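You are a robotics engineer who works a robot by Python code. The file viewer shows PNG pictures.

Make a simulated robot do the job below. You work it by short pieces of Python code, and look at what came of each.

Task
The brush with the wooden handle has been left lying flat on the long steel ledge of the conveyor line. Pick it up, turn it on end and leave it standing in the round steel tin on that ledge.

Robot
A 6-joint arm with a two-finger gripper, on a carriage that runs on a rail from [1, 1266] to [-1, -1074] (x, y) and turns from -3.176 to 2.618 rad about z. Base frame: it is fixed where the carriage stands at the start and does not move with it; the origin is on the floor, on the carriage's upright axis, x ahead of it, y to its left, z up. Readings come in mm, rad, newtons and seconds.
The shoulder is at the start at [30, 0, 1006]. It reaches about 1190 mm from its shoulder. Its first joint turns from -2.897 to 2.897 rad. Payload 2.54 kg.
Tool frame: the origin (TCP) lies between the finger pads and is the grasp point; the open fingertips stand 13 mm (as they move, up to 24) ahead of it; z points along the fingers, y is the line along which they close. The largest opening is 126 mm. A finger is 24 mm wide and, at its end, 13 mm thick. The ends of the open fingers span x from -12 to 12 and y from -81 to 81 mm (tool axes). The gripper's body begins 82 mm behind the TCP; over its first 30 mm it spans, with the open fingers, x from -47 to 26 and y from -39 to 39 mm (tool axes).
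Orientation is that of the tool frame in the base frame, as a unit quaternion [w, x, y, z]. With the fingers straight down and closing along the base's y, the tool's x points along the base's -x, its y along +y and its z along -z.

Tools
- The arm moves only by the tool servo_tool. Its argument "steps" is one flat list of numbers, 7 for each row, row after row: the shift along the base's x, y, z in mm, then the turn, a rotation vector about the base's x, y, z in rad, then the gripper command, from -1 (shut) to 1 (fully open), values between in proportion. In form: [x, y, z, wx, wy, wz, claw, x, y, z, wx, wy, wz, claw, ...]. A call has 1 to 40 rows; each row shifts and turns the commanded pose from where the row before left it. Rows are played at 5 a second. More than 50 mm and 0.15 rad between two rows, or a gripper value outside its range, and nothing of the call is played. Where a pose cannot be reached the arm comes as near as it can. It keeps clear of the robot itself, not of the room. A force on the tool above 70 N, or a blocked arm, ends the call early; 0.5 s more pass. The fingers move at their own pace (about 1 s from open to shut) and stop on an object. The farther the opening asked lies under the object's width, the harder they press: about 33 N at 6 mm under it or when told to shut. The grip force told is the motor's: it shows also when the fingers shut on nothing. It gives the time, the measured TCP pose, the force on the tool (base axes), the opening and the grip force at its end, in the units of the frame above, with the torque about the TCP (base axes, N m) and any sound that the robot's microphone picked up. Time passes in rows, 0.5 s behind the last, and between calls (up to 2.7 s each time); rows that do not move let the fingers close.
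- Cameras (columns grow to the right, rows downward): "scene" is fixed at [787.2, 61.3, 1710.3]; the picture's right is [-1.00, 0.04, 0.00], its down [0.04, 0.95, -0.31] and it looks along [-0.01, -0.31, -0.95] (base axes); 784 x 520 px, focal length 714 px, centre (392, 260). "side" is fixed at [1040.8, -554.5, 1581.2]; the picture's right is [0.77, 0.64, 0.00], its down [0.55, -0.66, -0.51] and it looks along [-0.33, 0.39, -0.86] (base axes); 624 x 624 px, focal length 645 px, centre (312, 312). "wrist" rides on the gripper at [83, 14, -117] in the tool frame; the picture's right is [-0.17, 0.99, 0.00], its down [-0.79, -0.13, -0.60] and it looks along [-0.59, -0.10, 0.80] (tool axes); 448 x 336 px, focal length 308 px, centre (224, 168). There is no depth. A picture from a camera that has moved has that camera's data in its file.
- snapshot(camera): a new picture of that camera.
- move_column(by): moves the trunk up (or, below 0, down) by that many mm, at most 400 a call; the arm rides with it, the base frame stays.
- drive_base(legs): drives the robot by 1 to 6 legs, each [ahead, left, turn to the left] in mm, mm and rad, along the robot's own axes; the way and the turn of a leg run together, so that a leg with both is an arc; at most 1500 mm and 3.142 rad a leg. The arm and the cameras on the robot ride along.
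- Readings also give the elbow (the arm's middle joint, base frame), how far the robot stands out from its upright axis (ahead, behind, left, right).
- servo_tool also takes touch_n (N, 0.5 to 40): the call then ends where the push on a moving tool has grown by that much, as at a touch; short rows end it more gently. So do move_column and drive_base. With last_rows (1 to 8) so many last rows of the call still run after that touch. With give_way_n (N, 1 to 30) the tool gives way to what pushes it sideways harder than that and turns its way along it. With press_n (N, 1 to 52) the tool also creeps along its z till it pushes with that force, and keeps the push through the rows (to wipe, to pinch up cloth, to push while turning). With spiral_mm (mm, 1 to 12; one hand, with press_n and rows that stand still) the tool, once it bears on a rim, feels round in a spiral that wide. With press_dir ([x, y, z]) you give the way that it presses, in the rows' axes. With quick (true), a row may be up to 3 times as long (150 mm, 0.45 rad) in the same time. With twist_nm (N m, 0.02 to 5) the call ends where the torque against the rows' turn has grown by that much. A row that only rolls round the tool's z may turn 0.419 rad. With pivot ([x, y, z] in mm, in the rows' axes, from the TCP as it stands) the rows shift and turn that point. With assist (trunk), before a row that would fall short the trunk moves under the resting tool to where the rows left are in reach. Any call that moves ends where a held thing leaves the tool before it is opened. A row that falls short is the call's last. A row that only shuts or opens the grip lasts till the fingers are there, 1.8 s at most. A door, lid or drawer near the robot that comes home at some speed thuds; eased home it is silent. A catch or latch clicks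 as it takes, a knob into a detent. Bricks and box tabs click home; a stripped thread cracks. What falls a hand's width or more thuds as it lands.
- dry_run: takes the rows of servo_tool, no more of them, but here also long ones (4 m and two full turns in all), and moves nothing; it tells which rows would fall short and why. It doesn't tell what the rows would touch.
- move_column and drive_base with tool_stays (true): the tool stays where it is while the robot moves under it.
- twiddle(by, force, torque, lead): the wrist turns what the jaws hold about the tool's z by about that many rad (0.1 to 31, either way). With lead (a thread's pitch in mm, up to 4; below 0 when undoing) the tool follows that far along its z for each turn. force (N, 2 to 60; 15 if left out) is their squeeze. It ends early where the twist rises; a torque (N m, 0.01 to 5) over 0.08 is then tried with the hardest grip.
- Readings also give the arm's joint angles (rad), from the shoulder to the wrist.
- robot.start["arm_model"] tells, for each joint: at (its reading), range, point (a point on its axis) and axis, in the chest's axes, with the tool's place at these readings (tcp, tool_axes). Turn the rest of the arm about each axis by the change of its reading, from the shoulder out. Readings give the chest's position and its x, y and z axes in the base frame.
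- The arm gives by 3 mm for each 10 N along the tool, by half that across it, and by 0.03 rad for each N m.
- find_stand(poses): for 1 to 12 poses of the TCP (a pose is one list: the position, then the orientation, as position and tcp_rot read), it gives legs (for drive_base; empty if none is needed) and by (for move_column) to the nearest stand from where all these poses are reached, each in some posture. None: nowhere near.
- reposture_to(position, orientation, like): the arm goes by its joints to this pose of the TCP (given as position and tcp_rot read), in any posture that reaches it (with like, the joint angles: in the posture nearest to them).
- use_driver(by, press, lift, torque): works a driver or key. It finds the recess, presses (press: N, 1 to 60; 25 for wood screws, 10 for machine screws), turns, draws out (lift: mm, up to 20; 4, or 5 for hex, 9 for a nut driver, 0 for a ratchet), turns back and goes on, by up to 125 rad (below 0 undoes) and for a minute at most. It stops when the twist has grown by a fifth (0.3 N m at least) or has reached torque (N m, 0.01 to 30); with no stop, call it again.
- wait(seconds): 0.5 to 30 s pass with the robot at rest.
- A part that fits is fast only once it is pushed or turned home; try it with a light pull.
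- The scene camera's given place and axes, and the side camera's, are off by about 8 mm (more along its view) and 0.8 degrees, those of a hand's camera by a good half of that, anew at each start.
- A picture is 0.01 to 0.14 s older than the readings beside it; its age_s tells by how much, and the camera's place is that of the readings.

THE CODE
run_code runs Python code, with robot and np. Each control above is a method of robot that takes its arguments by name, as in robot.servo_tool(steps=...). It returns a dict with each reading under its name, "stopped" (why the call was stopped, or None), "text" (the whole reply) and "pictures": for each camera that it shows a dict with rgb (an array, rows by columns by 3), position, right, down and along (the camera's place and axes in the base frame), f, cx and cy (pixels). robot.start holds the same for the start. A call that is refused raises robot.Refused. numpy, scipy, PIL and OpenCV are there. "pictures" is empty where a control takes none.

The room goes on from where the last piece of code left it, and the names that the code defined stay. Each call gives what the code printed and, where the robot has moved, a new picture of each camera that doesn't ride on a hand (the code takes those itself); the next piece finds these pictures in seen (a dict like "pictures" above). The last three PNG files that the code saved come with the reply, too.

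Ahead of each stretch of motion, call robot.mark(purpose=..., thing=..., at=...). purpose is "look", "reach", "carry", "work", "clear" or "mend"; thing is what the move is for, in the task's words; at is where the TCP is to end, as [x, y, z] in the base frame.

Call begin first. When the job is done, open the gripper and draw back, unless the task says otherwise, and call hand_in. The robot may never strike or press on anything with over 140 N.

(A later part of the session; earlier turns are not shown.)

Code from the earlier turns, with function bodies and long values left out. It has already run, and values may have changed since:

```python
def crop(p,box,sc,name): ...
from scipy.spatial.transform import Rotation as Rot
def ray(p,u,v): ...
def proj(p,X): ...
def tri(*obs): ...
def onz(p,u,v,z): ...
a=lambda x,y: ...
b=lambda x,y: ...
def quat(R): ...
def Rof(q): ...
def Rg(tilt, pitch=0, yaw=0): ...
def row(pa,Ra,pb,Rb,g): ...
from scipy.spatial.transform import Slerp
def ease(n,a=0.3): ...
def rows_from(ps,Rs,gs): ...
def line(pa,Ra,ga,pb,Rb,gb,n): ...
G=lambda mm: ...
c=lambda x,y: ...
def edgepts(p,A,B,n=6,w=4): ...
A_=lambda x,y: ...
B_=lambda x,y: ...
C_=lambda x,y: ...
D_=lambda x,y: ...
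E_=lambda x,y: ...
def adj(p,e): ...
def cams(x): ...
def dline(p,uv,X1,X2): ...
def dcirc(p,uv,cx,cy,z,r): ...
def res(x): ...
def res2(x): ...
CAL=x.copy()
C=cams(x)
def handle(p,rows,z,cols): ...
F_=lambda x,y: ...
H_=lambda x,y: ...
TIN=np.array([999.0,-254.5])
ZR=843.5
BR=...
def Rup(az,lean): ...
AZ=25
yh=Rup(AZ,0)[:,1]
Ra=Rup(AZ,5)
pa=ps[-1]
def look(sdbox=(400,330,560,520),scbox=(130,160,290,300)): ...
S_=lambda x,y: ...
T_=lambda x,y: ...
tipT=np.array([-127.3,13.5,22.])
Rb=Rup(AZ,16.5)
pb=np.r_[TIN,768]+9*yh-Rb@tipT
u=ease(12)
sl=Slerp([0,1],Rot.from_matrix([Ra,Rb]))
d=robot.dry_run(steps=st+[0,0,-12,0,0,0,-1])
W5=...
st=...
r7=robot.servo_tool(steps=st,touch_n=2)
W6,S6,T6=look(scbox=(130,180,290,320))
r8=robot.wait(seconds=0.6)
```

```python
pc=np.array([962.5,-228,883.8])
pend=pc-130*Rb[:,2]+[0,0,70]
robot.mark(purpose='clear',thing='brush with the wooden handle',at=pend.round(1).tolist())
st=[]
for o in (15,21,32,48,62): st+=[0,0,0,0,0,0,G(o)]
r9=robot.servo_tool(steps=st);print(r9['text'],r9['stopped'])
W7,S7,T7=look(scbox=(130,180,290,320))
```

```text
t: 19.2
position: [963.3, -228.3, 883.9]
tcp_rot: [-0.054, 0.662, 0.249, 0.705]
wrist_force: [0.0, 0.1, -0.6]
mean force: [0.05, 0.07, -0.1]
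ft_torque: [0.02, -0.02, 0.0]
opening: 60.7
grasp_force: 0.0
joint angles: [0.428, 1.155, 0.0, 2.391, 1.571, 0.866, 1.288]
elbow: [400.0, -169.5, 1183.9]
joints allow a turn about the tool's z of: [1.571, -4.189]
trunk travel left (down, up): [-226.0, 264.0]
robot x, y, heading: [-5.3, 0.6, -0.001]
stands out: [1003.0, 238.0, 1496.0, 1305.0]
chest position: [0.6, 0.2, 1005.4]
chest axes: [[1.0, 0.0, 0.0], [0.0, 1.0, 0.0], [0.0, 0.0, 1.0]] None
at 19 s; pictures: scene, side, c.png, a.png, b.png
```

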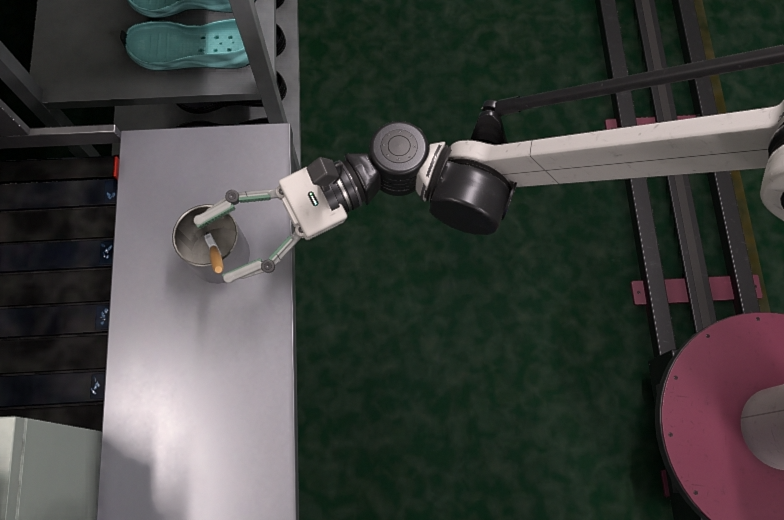

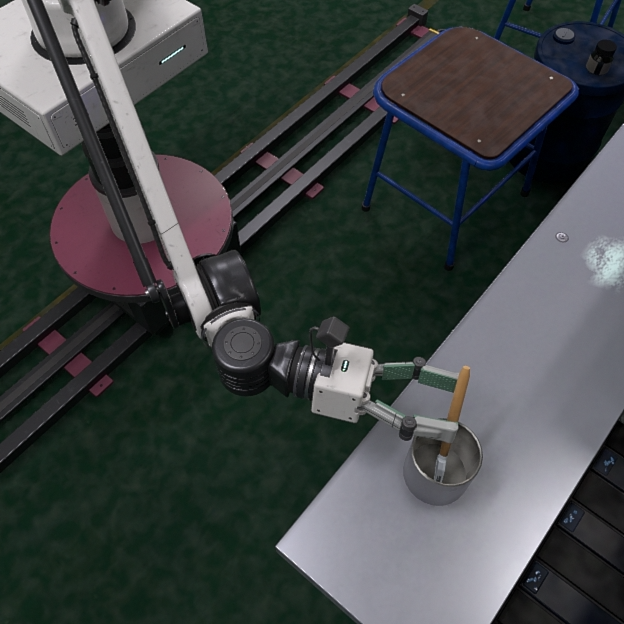

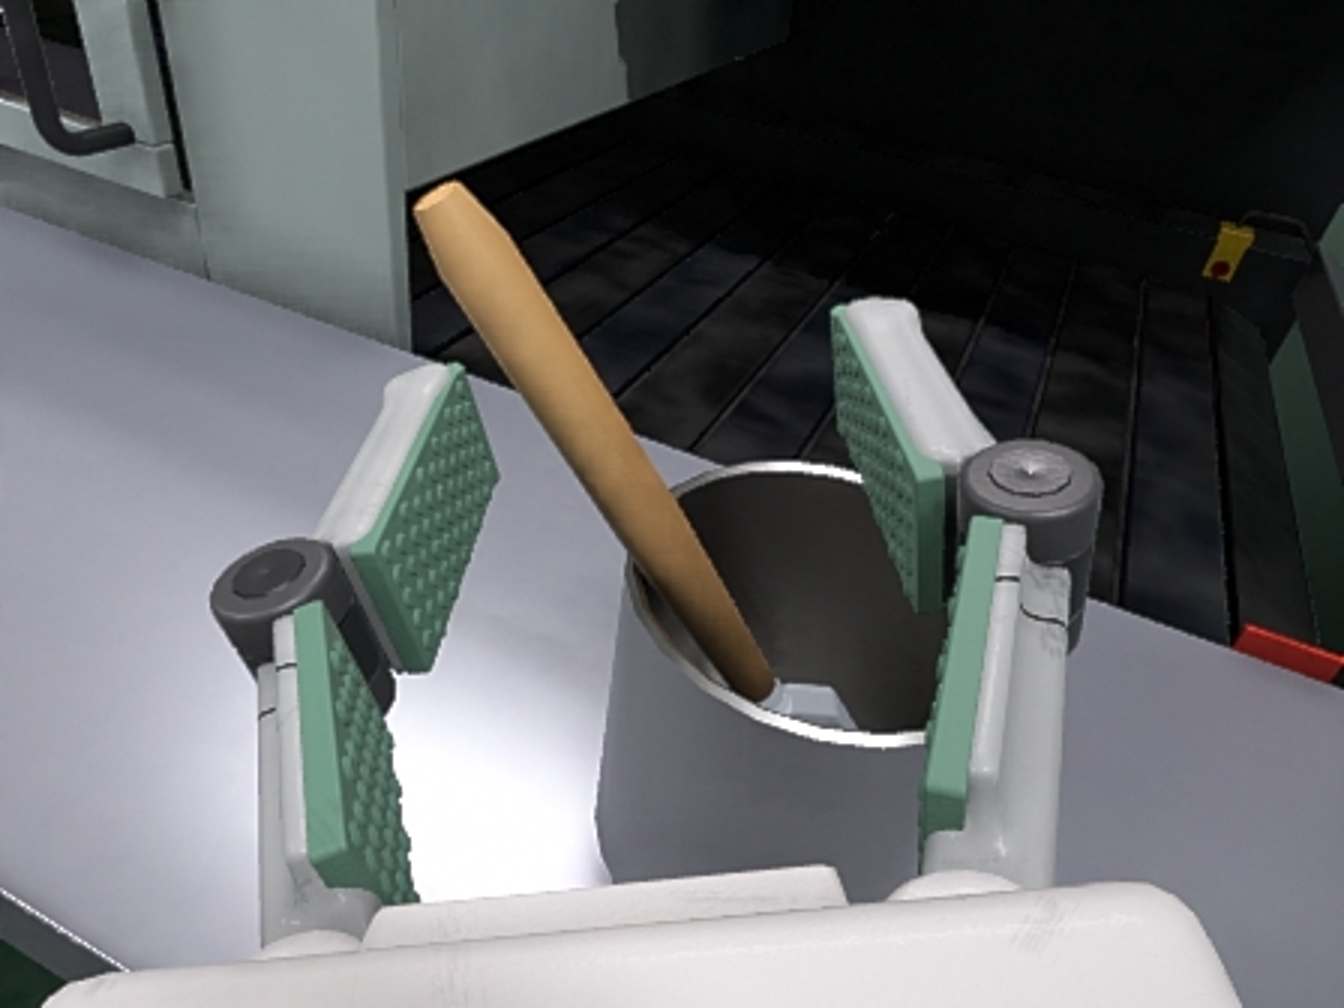

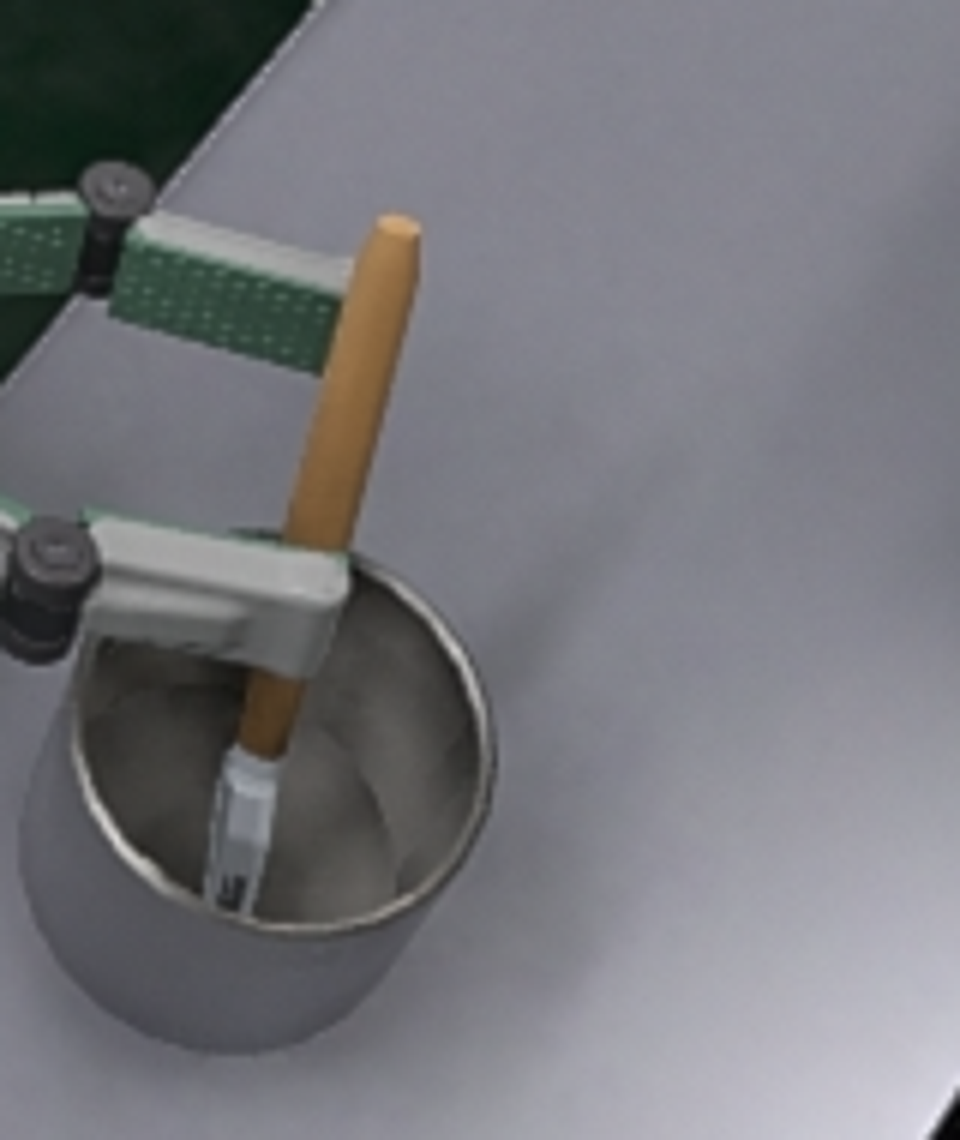

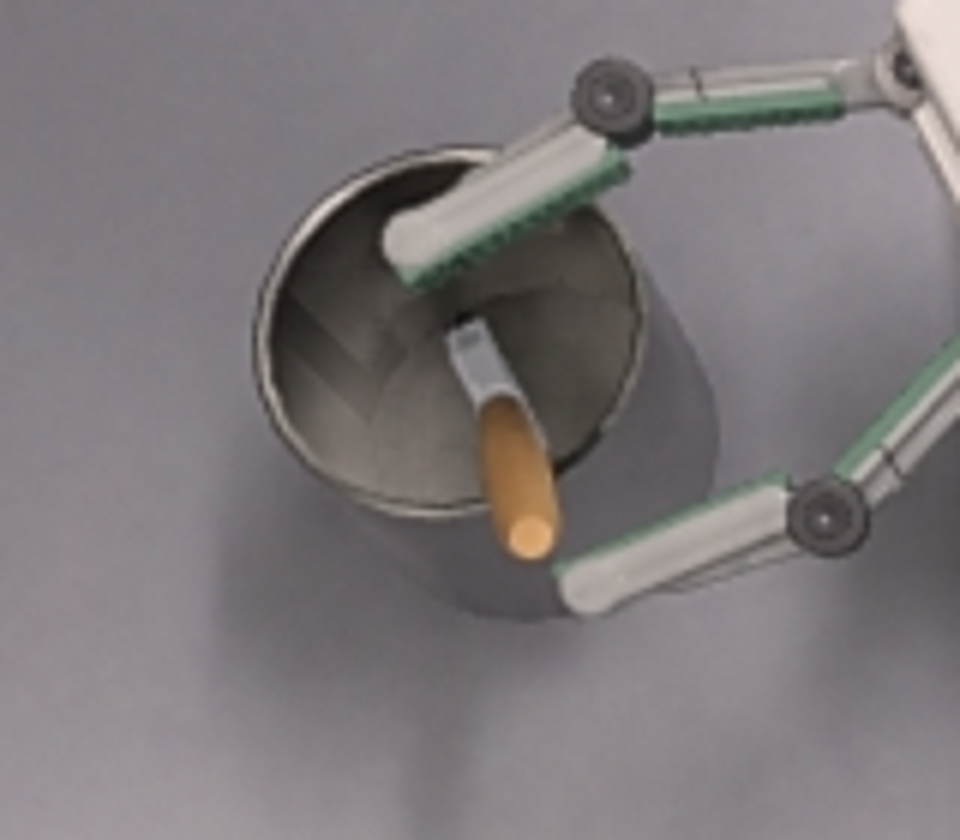

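```python
u=ease(10);ps=[pc-130*Rb[:,2]*k+np.array([0,0,70])*k*k for k in u]
st=rows_from(ps,[Rb]*len(ps),[G(62)+(1-G(62))*k for k in u]);st=[min(v,1.0) if i%7==6 else v for i,v in enumerate(st)]
d=robot.dry_run(steps=st);print(d['text'])
if 'every row' in d['text']:
    robot.mark(purpose='clear',thing='brush with the wooden handle',at=pend.round(1).tolist())
    r10=robot.servo_tool(steps=st);print(r10['text'],r10['stopped'])
    W8,S8,T8=look(scbox=(130,180,290,320))
w7=adj(W7,CAL[12:18])
en=tri((w7,437/3,196/3),(C['sd'],*S_(398,228)),(C['sc'],130+530/6,180+538/6));nk=tri((w7,764/3,688/3),(C['sd'],*S_(260,748)))
v=en[0]-nk[0];print(en,nk,'lean',np.degrees(np.arccos(v[2]/np.linalg.norm(v))))
```

```text
rows 10 max step 21.3 0.0
every row is in reach
t: 21.6
position: [844.8, -285.9, 953.3]
tcp_rot: [-0.052, 0.663, 0.249, 0.704]
wrist_force: [-0.1, -0.1, 0.4]
ft_torque: [0.0, -0.02, 0.02]
opening: 122.2
grasp_force: 0.0
joint angles: [0.567, 0.918, 0.0, 2.47, 1.567, 1.002, 1.288]
elbow: [328.4, -190.9, 1279.0]
joints allow a turn about the tool's z of: [1.571, -4.189]
trunk travel left (down, up): [-226.0, 264.0]
robot x, y, heading: [-5.3, 0.6, -0.001]
stands out: [889.0, 238.0, 1496.0, 1305.0]
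chest position: [0.5, 0.2, 1005.4]
chest axes: [[1.0, 0.0, 0.0001], [0.0, 1.0, 0.0], [-0.0001, 0.0, 1.0]] None
(array([ 965.3, -185.6,  916.3]), [1.4, 1.8, 0.9]) (array([ 996.6, -247.4,  812.7]), [1.3, 1.3]) lean 33.76949628859908
at 22 s; pictures: scene, side, c.png, a.png, b.png
```

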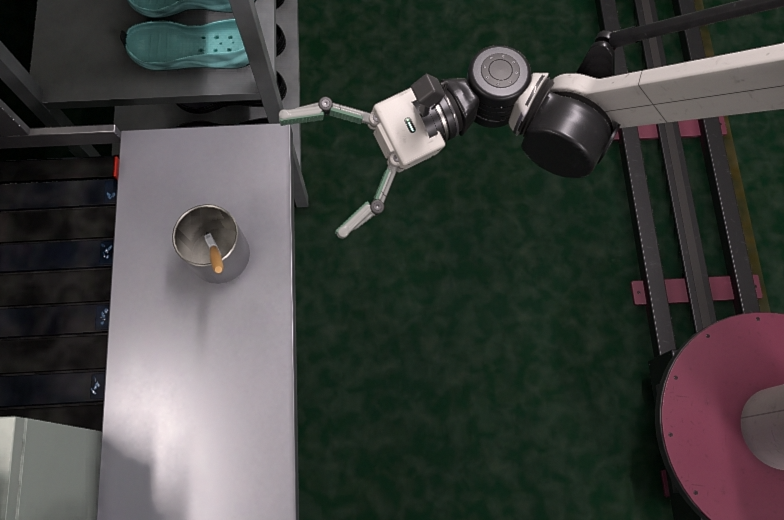

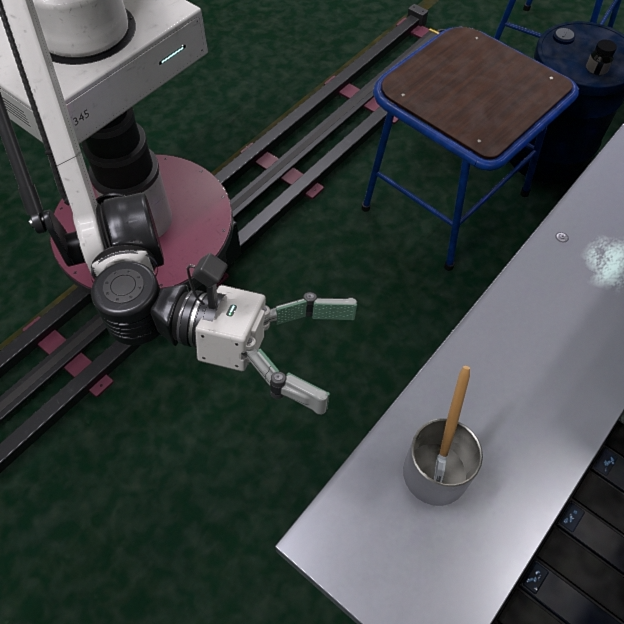

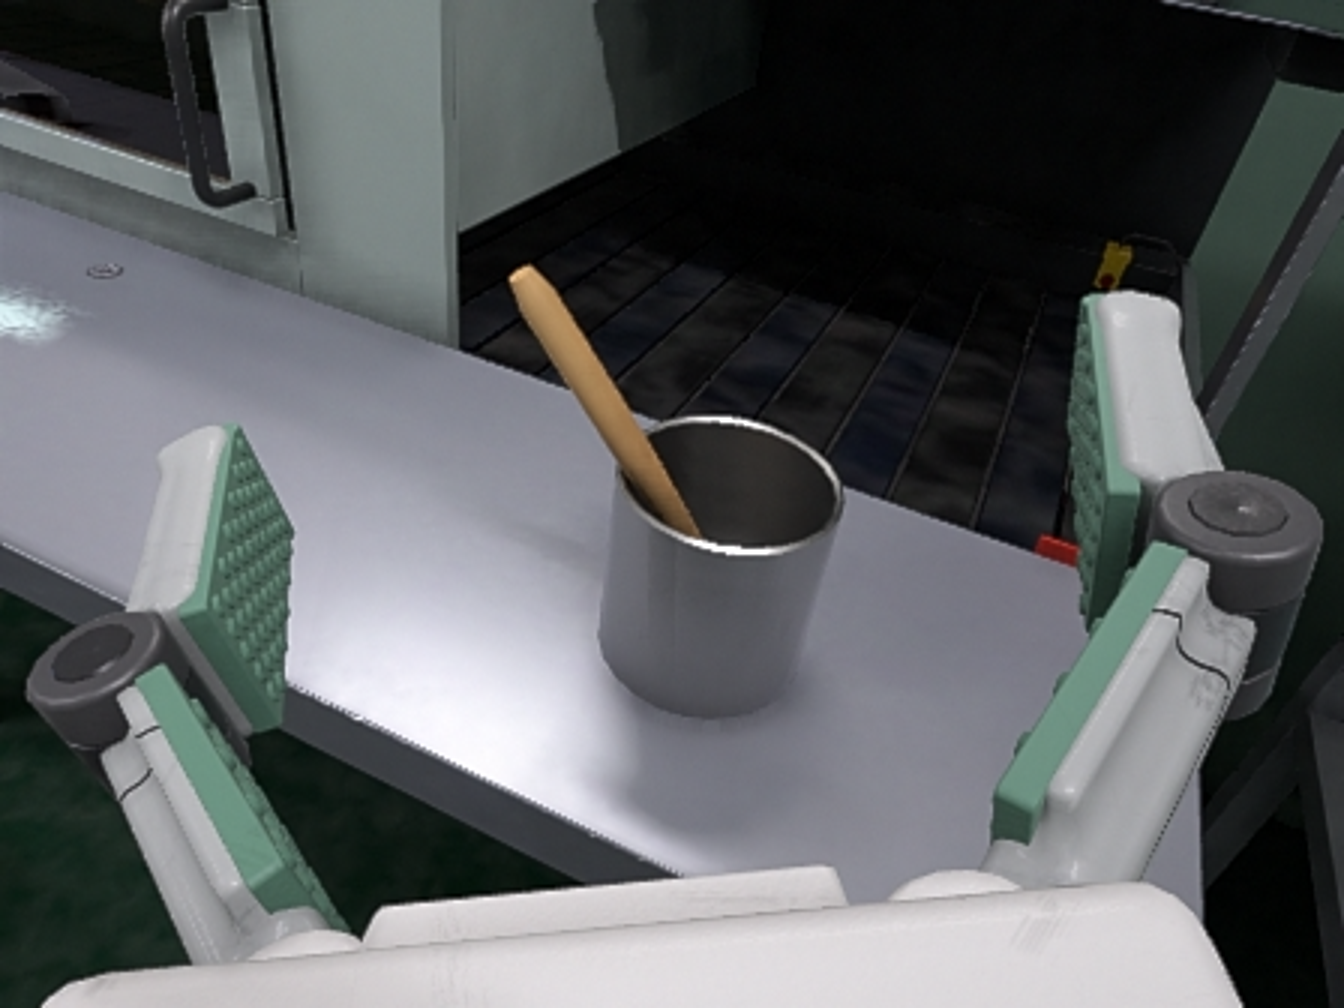

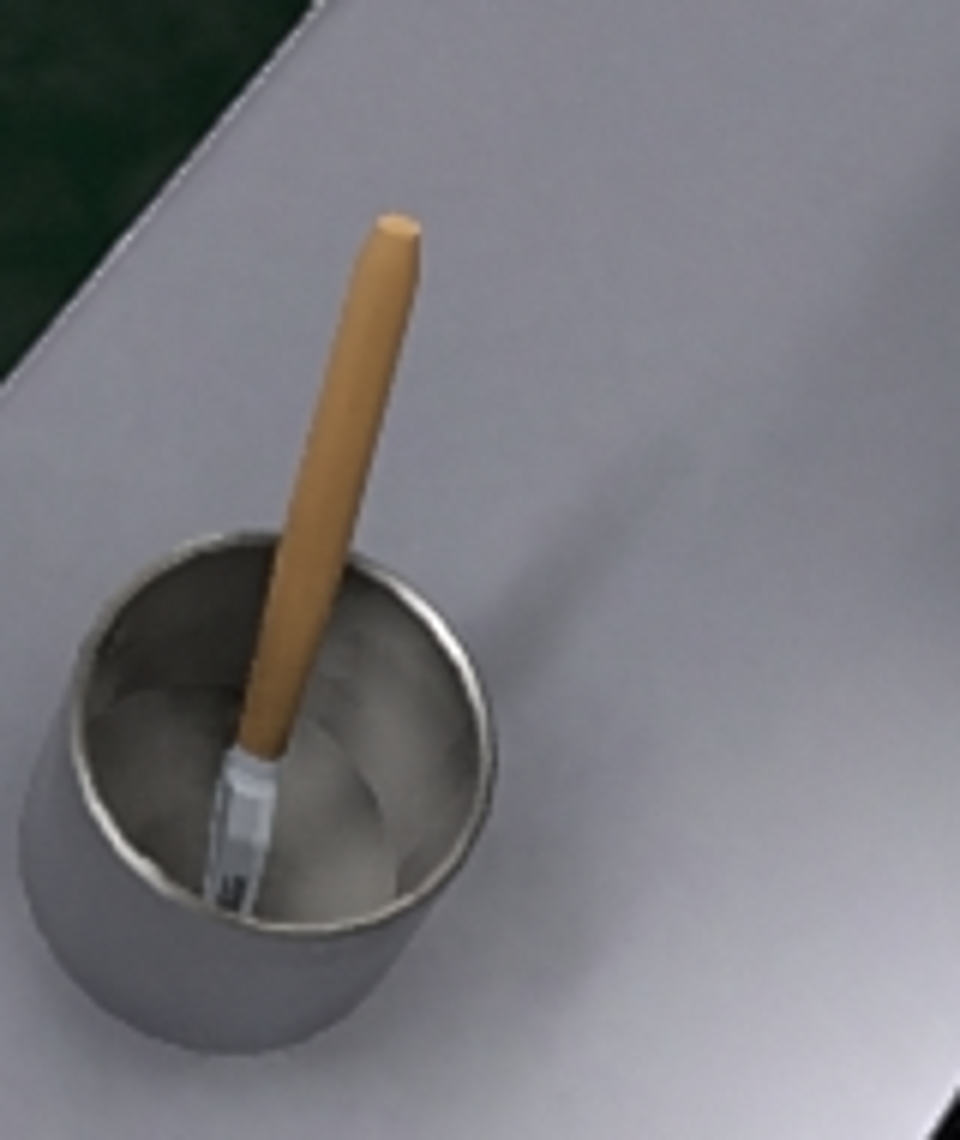

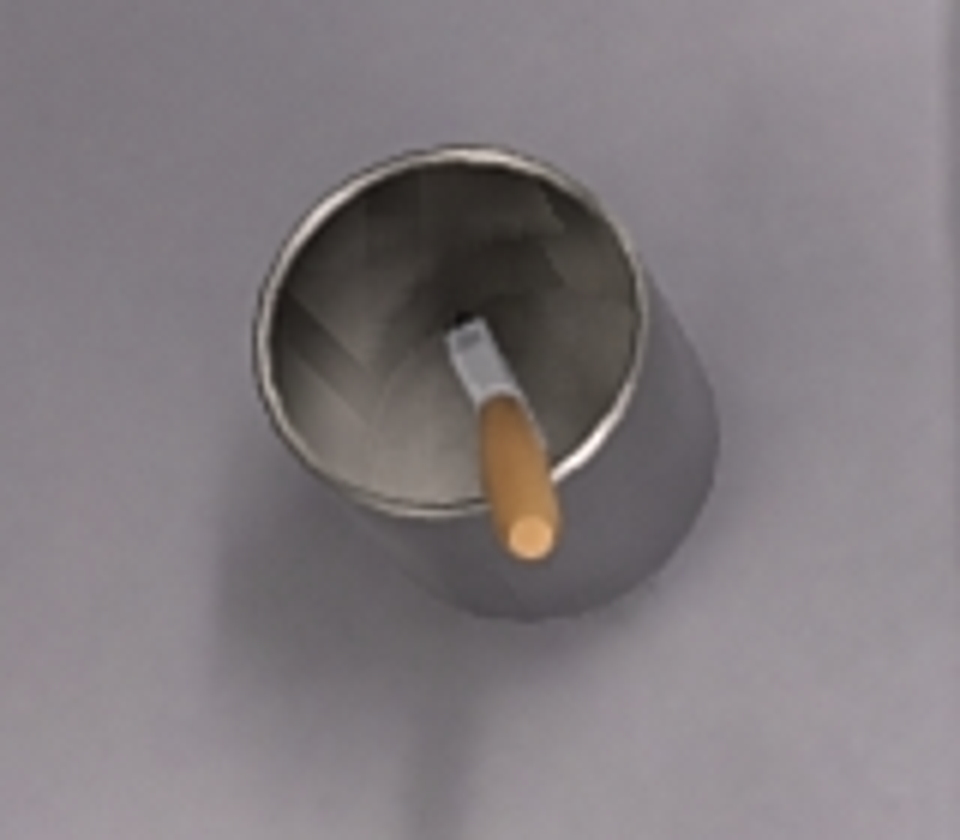

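Request:
hand_in()

```text
Handed in.
```

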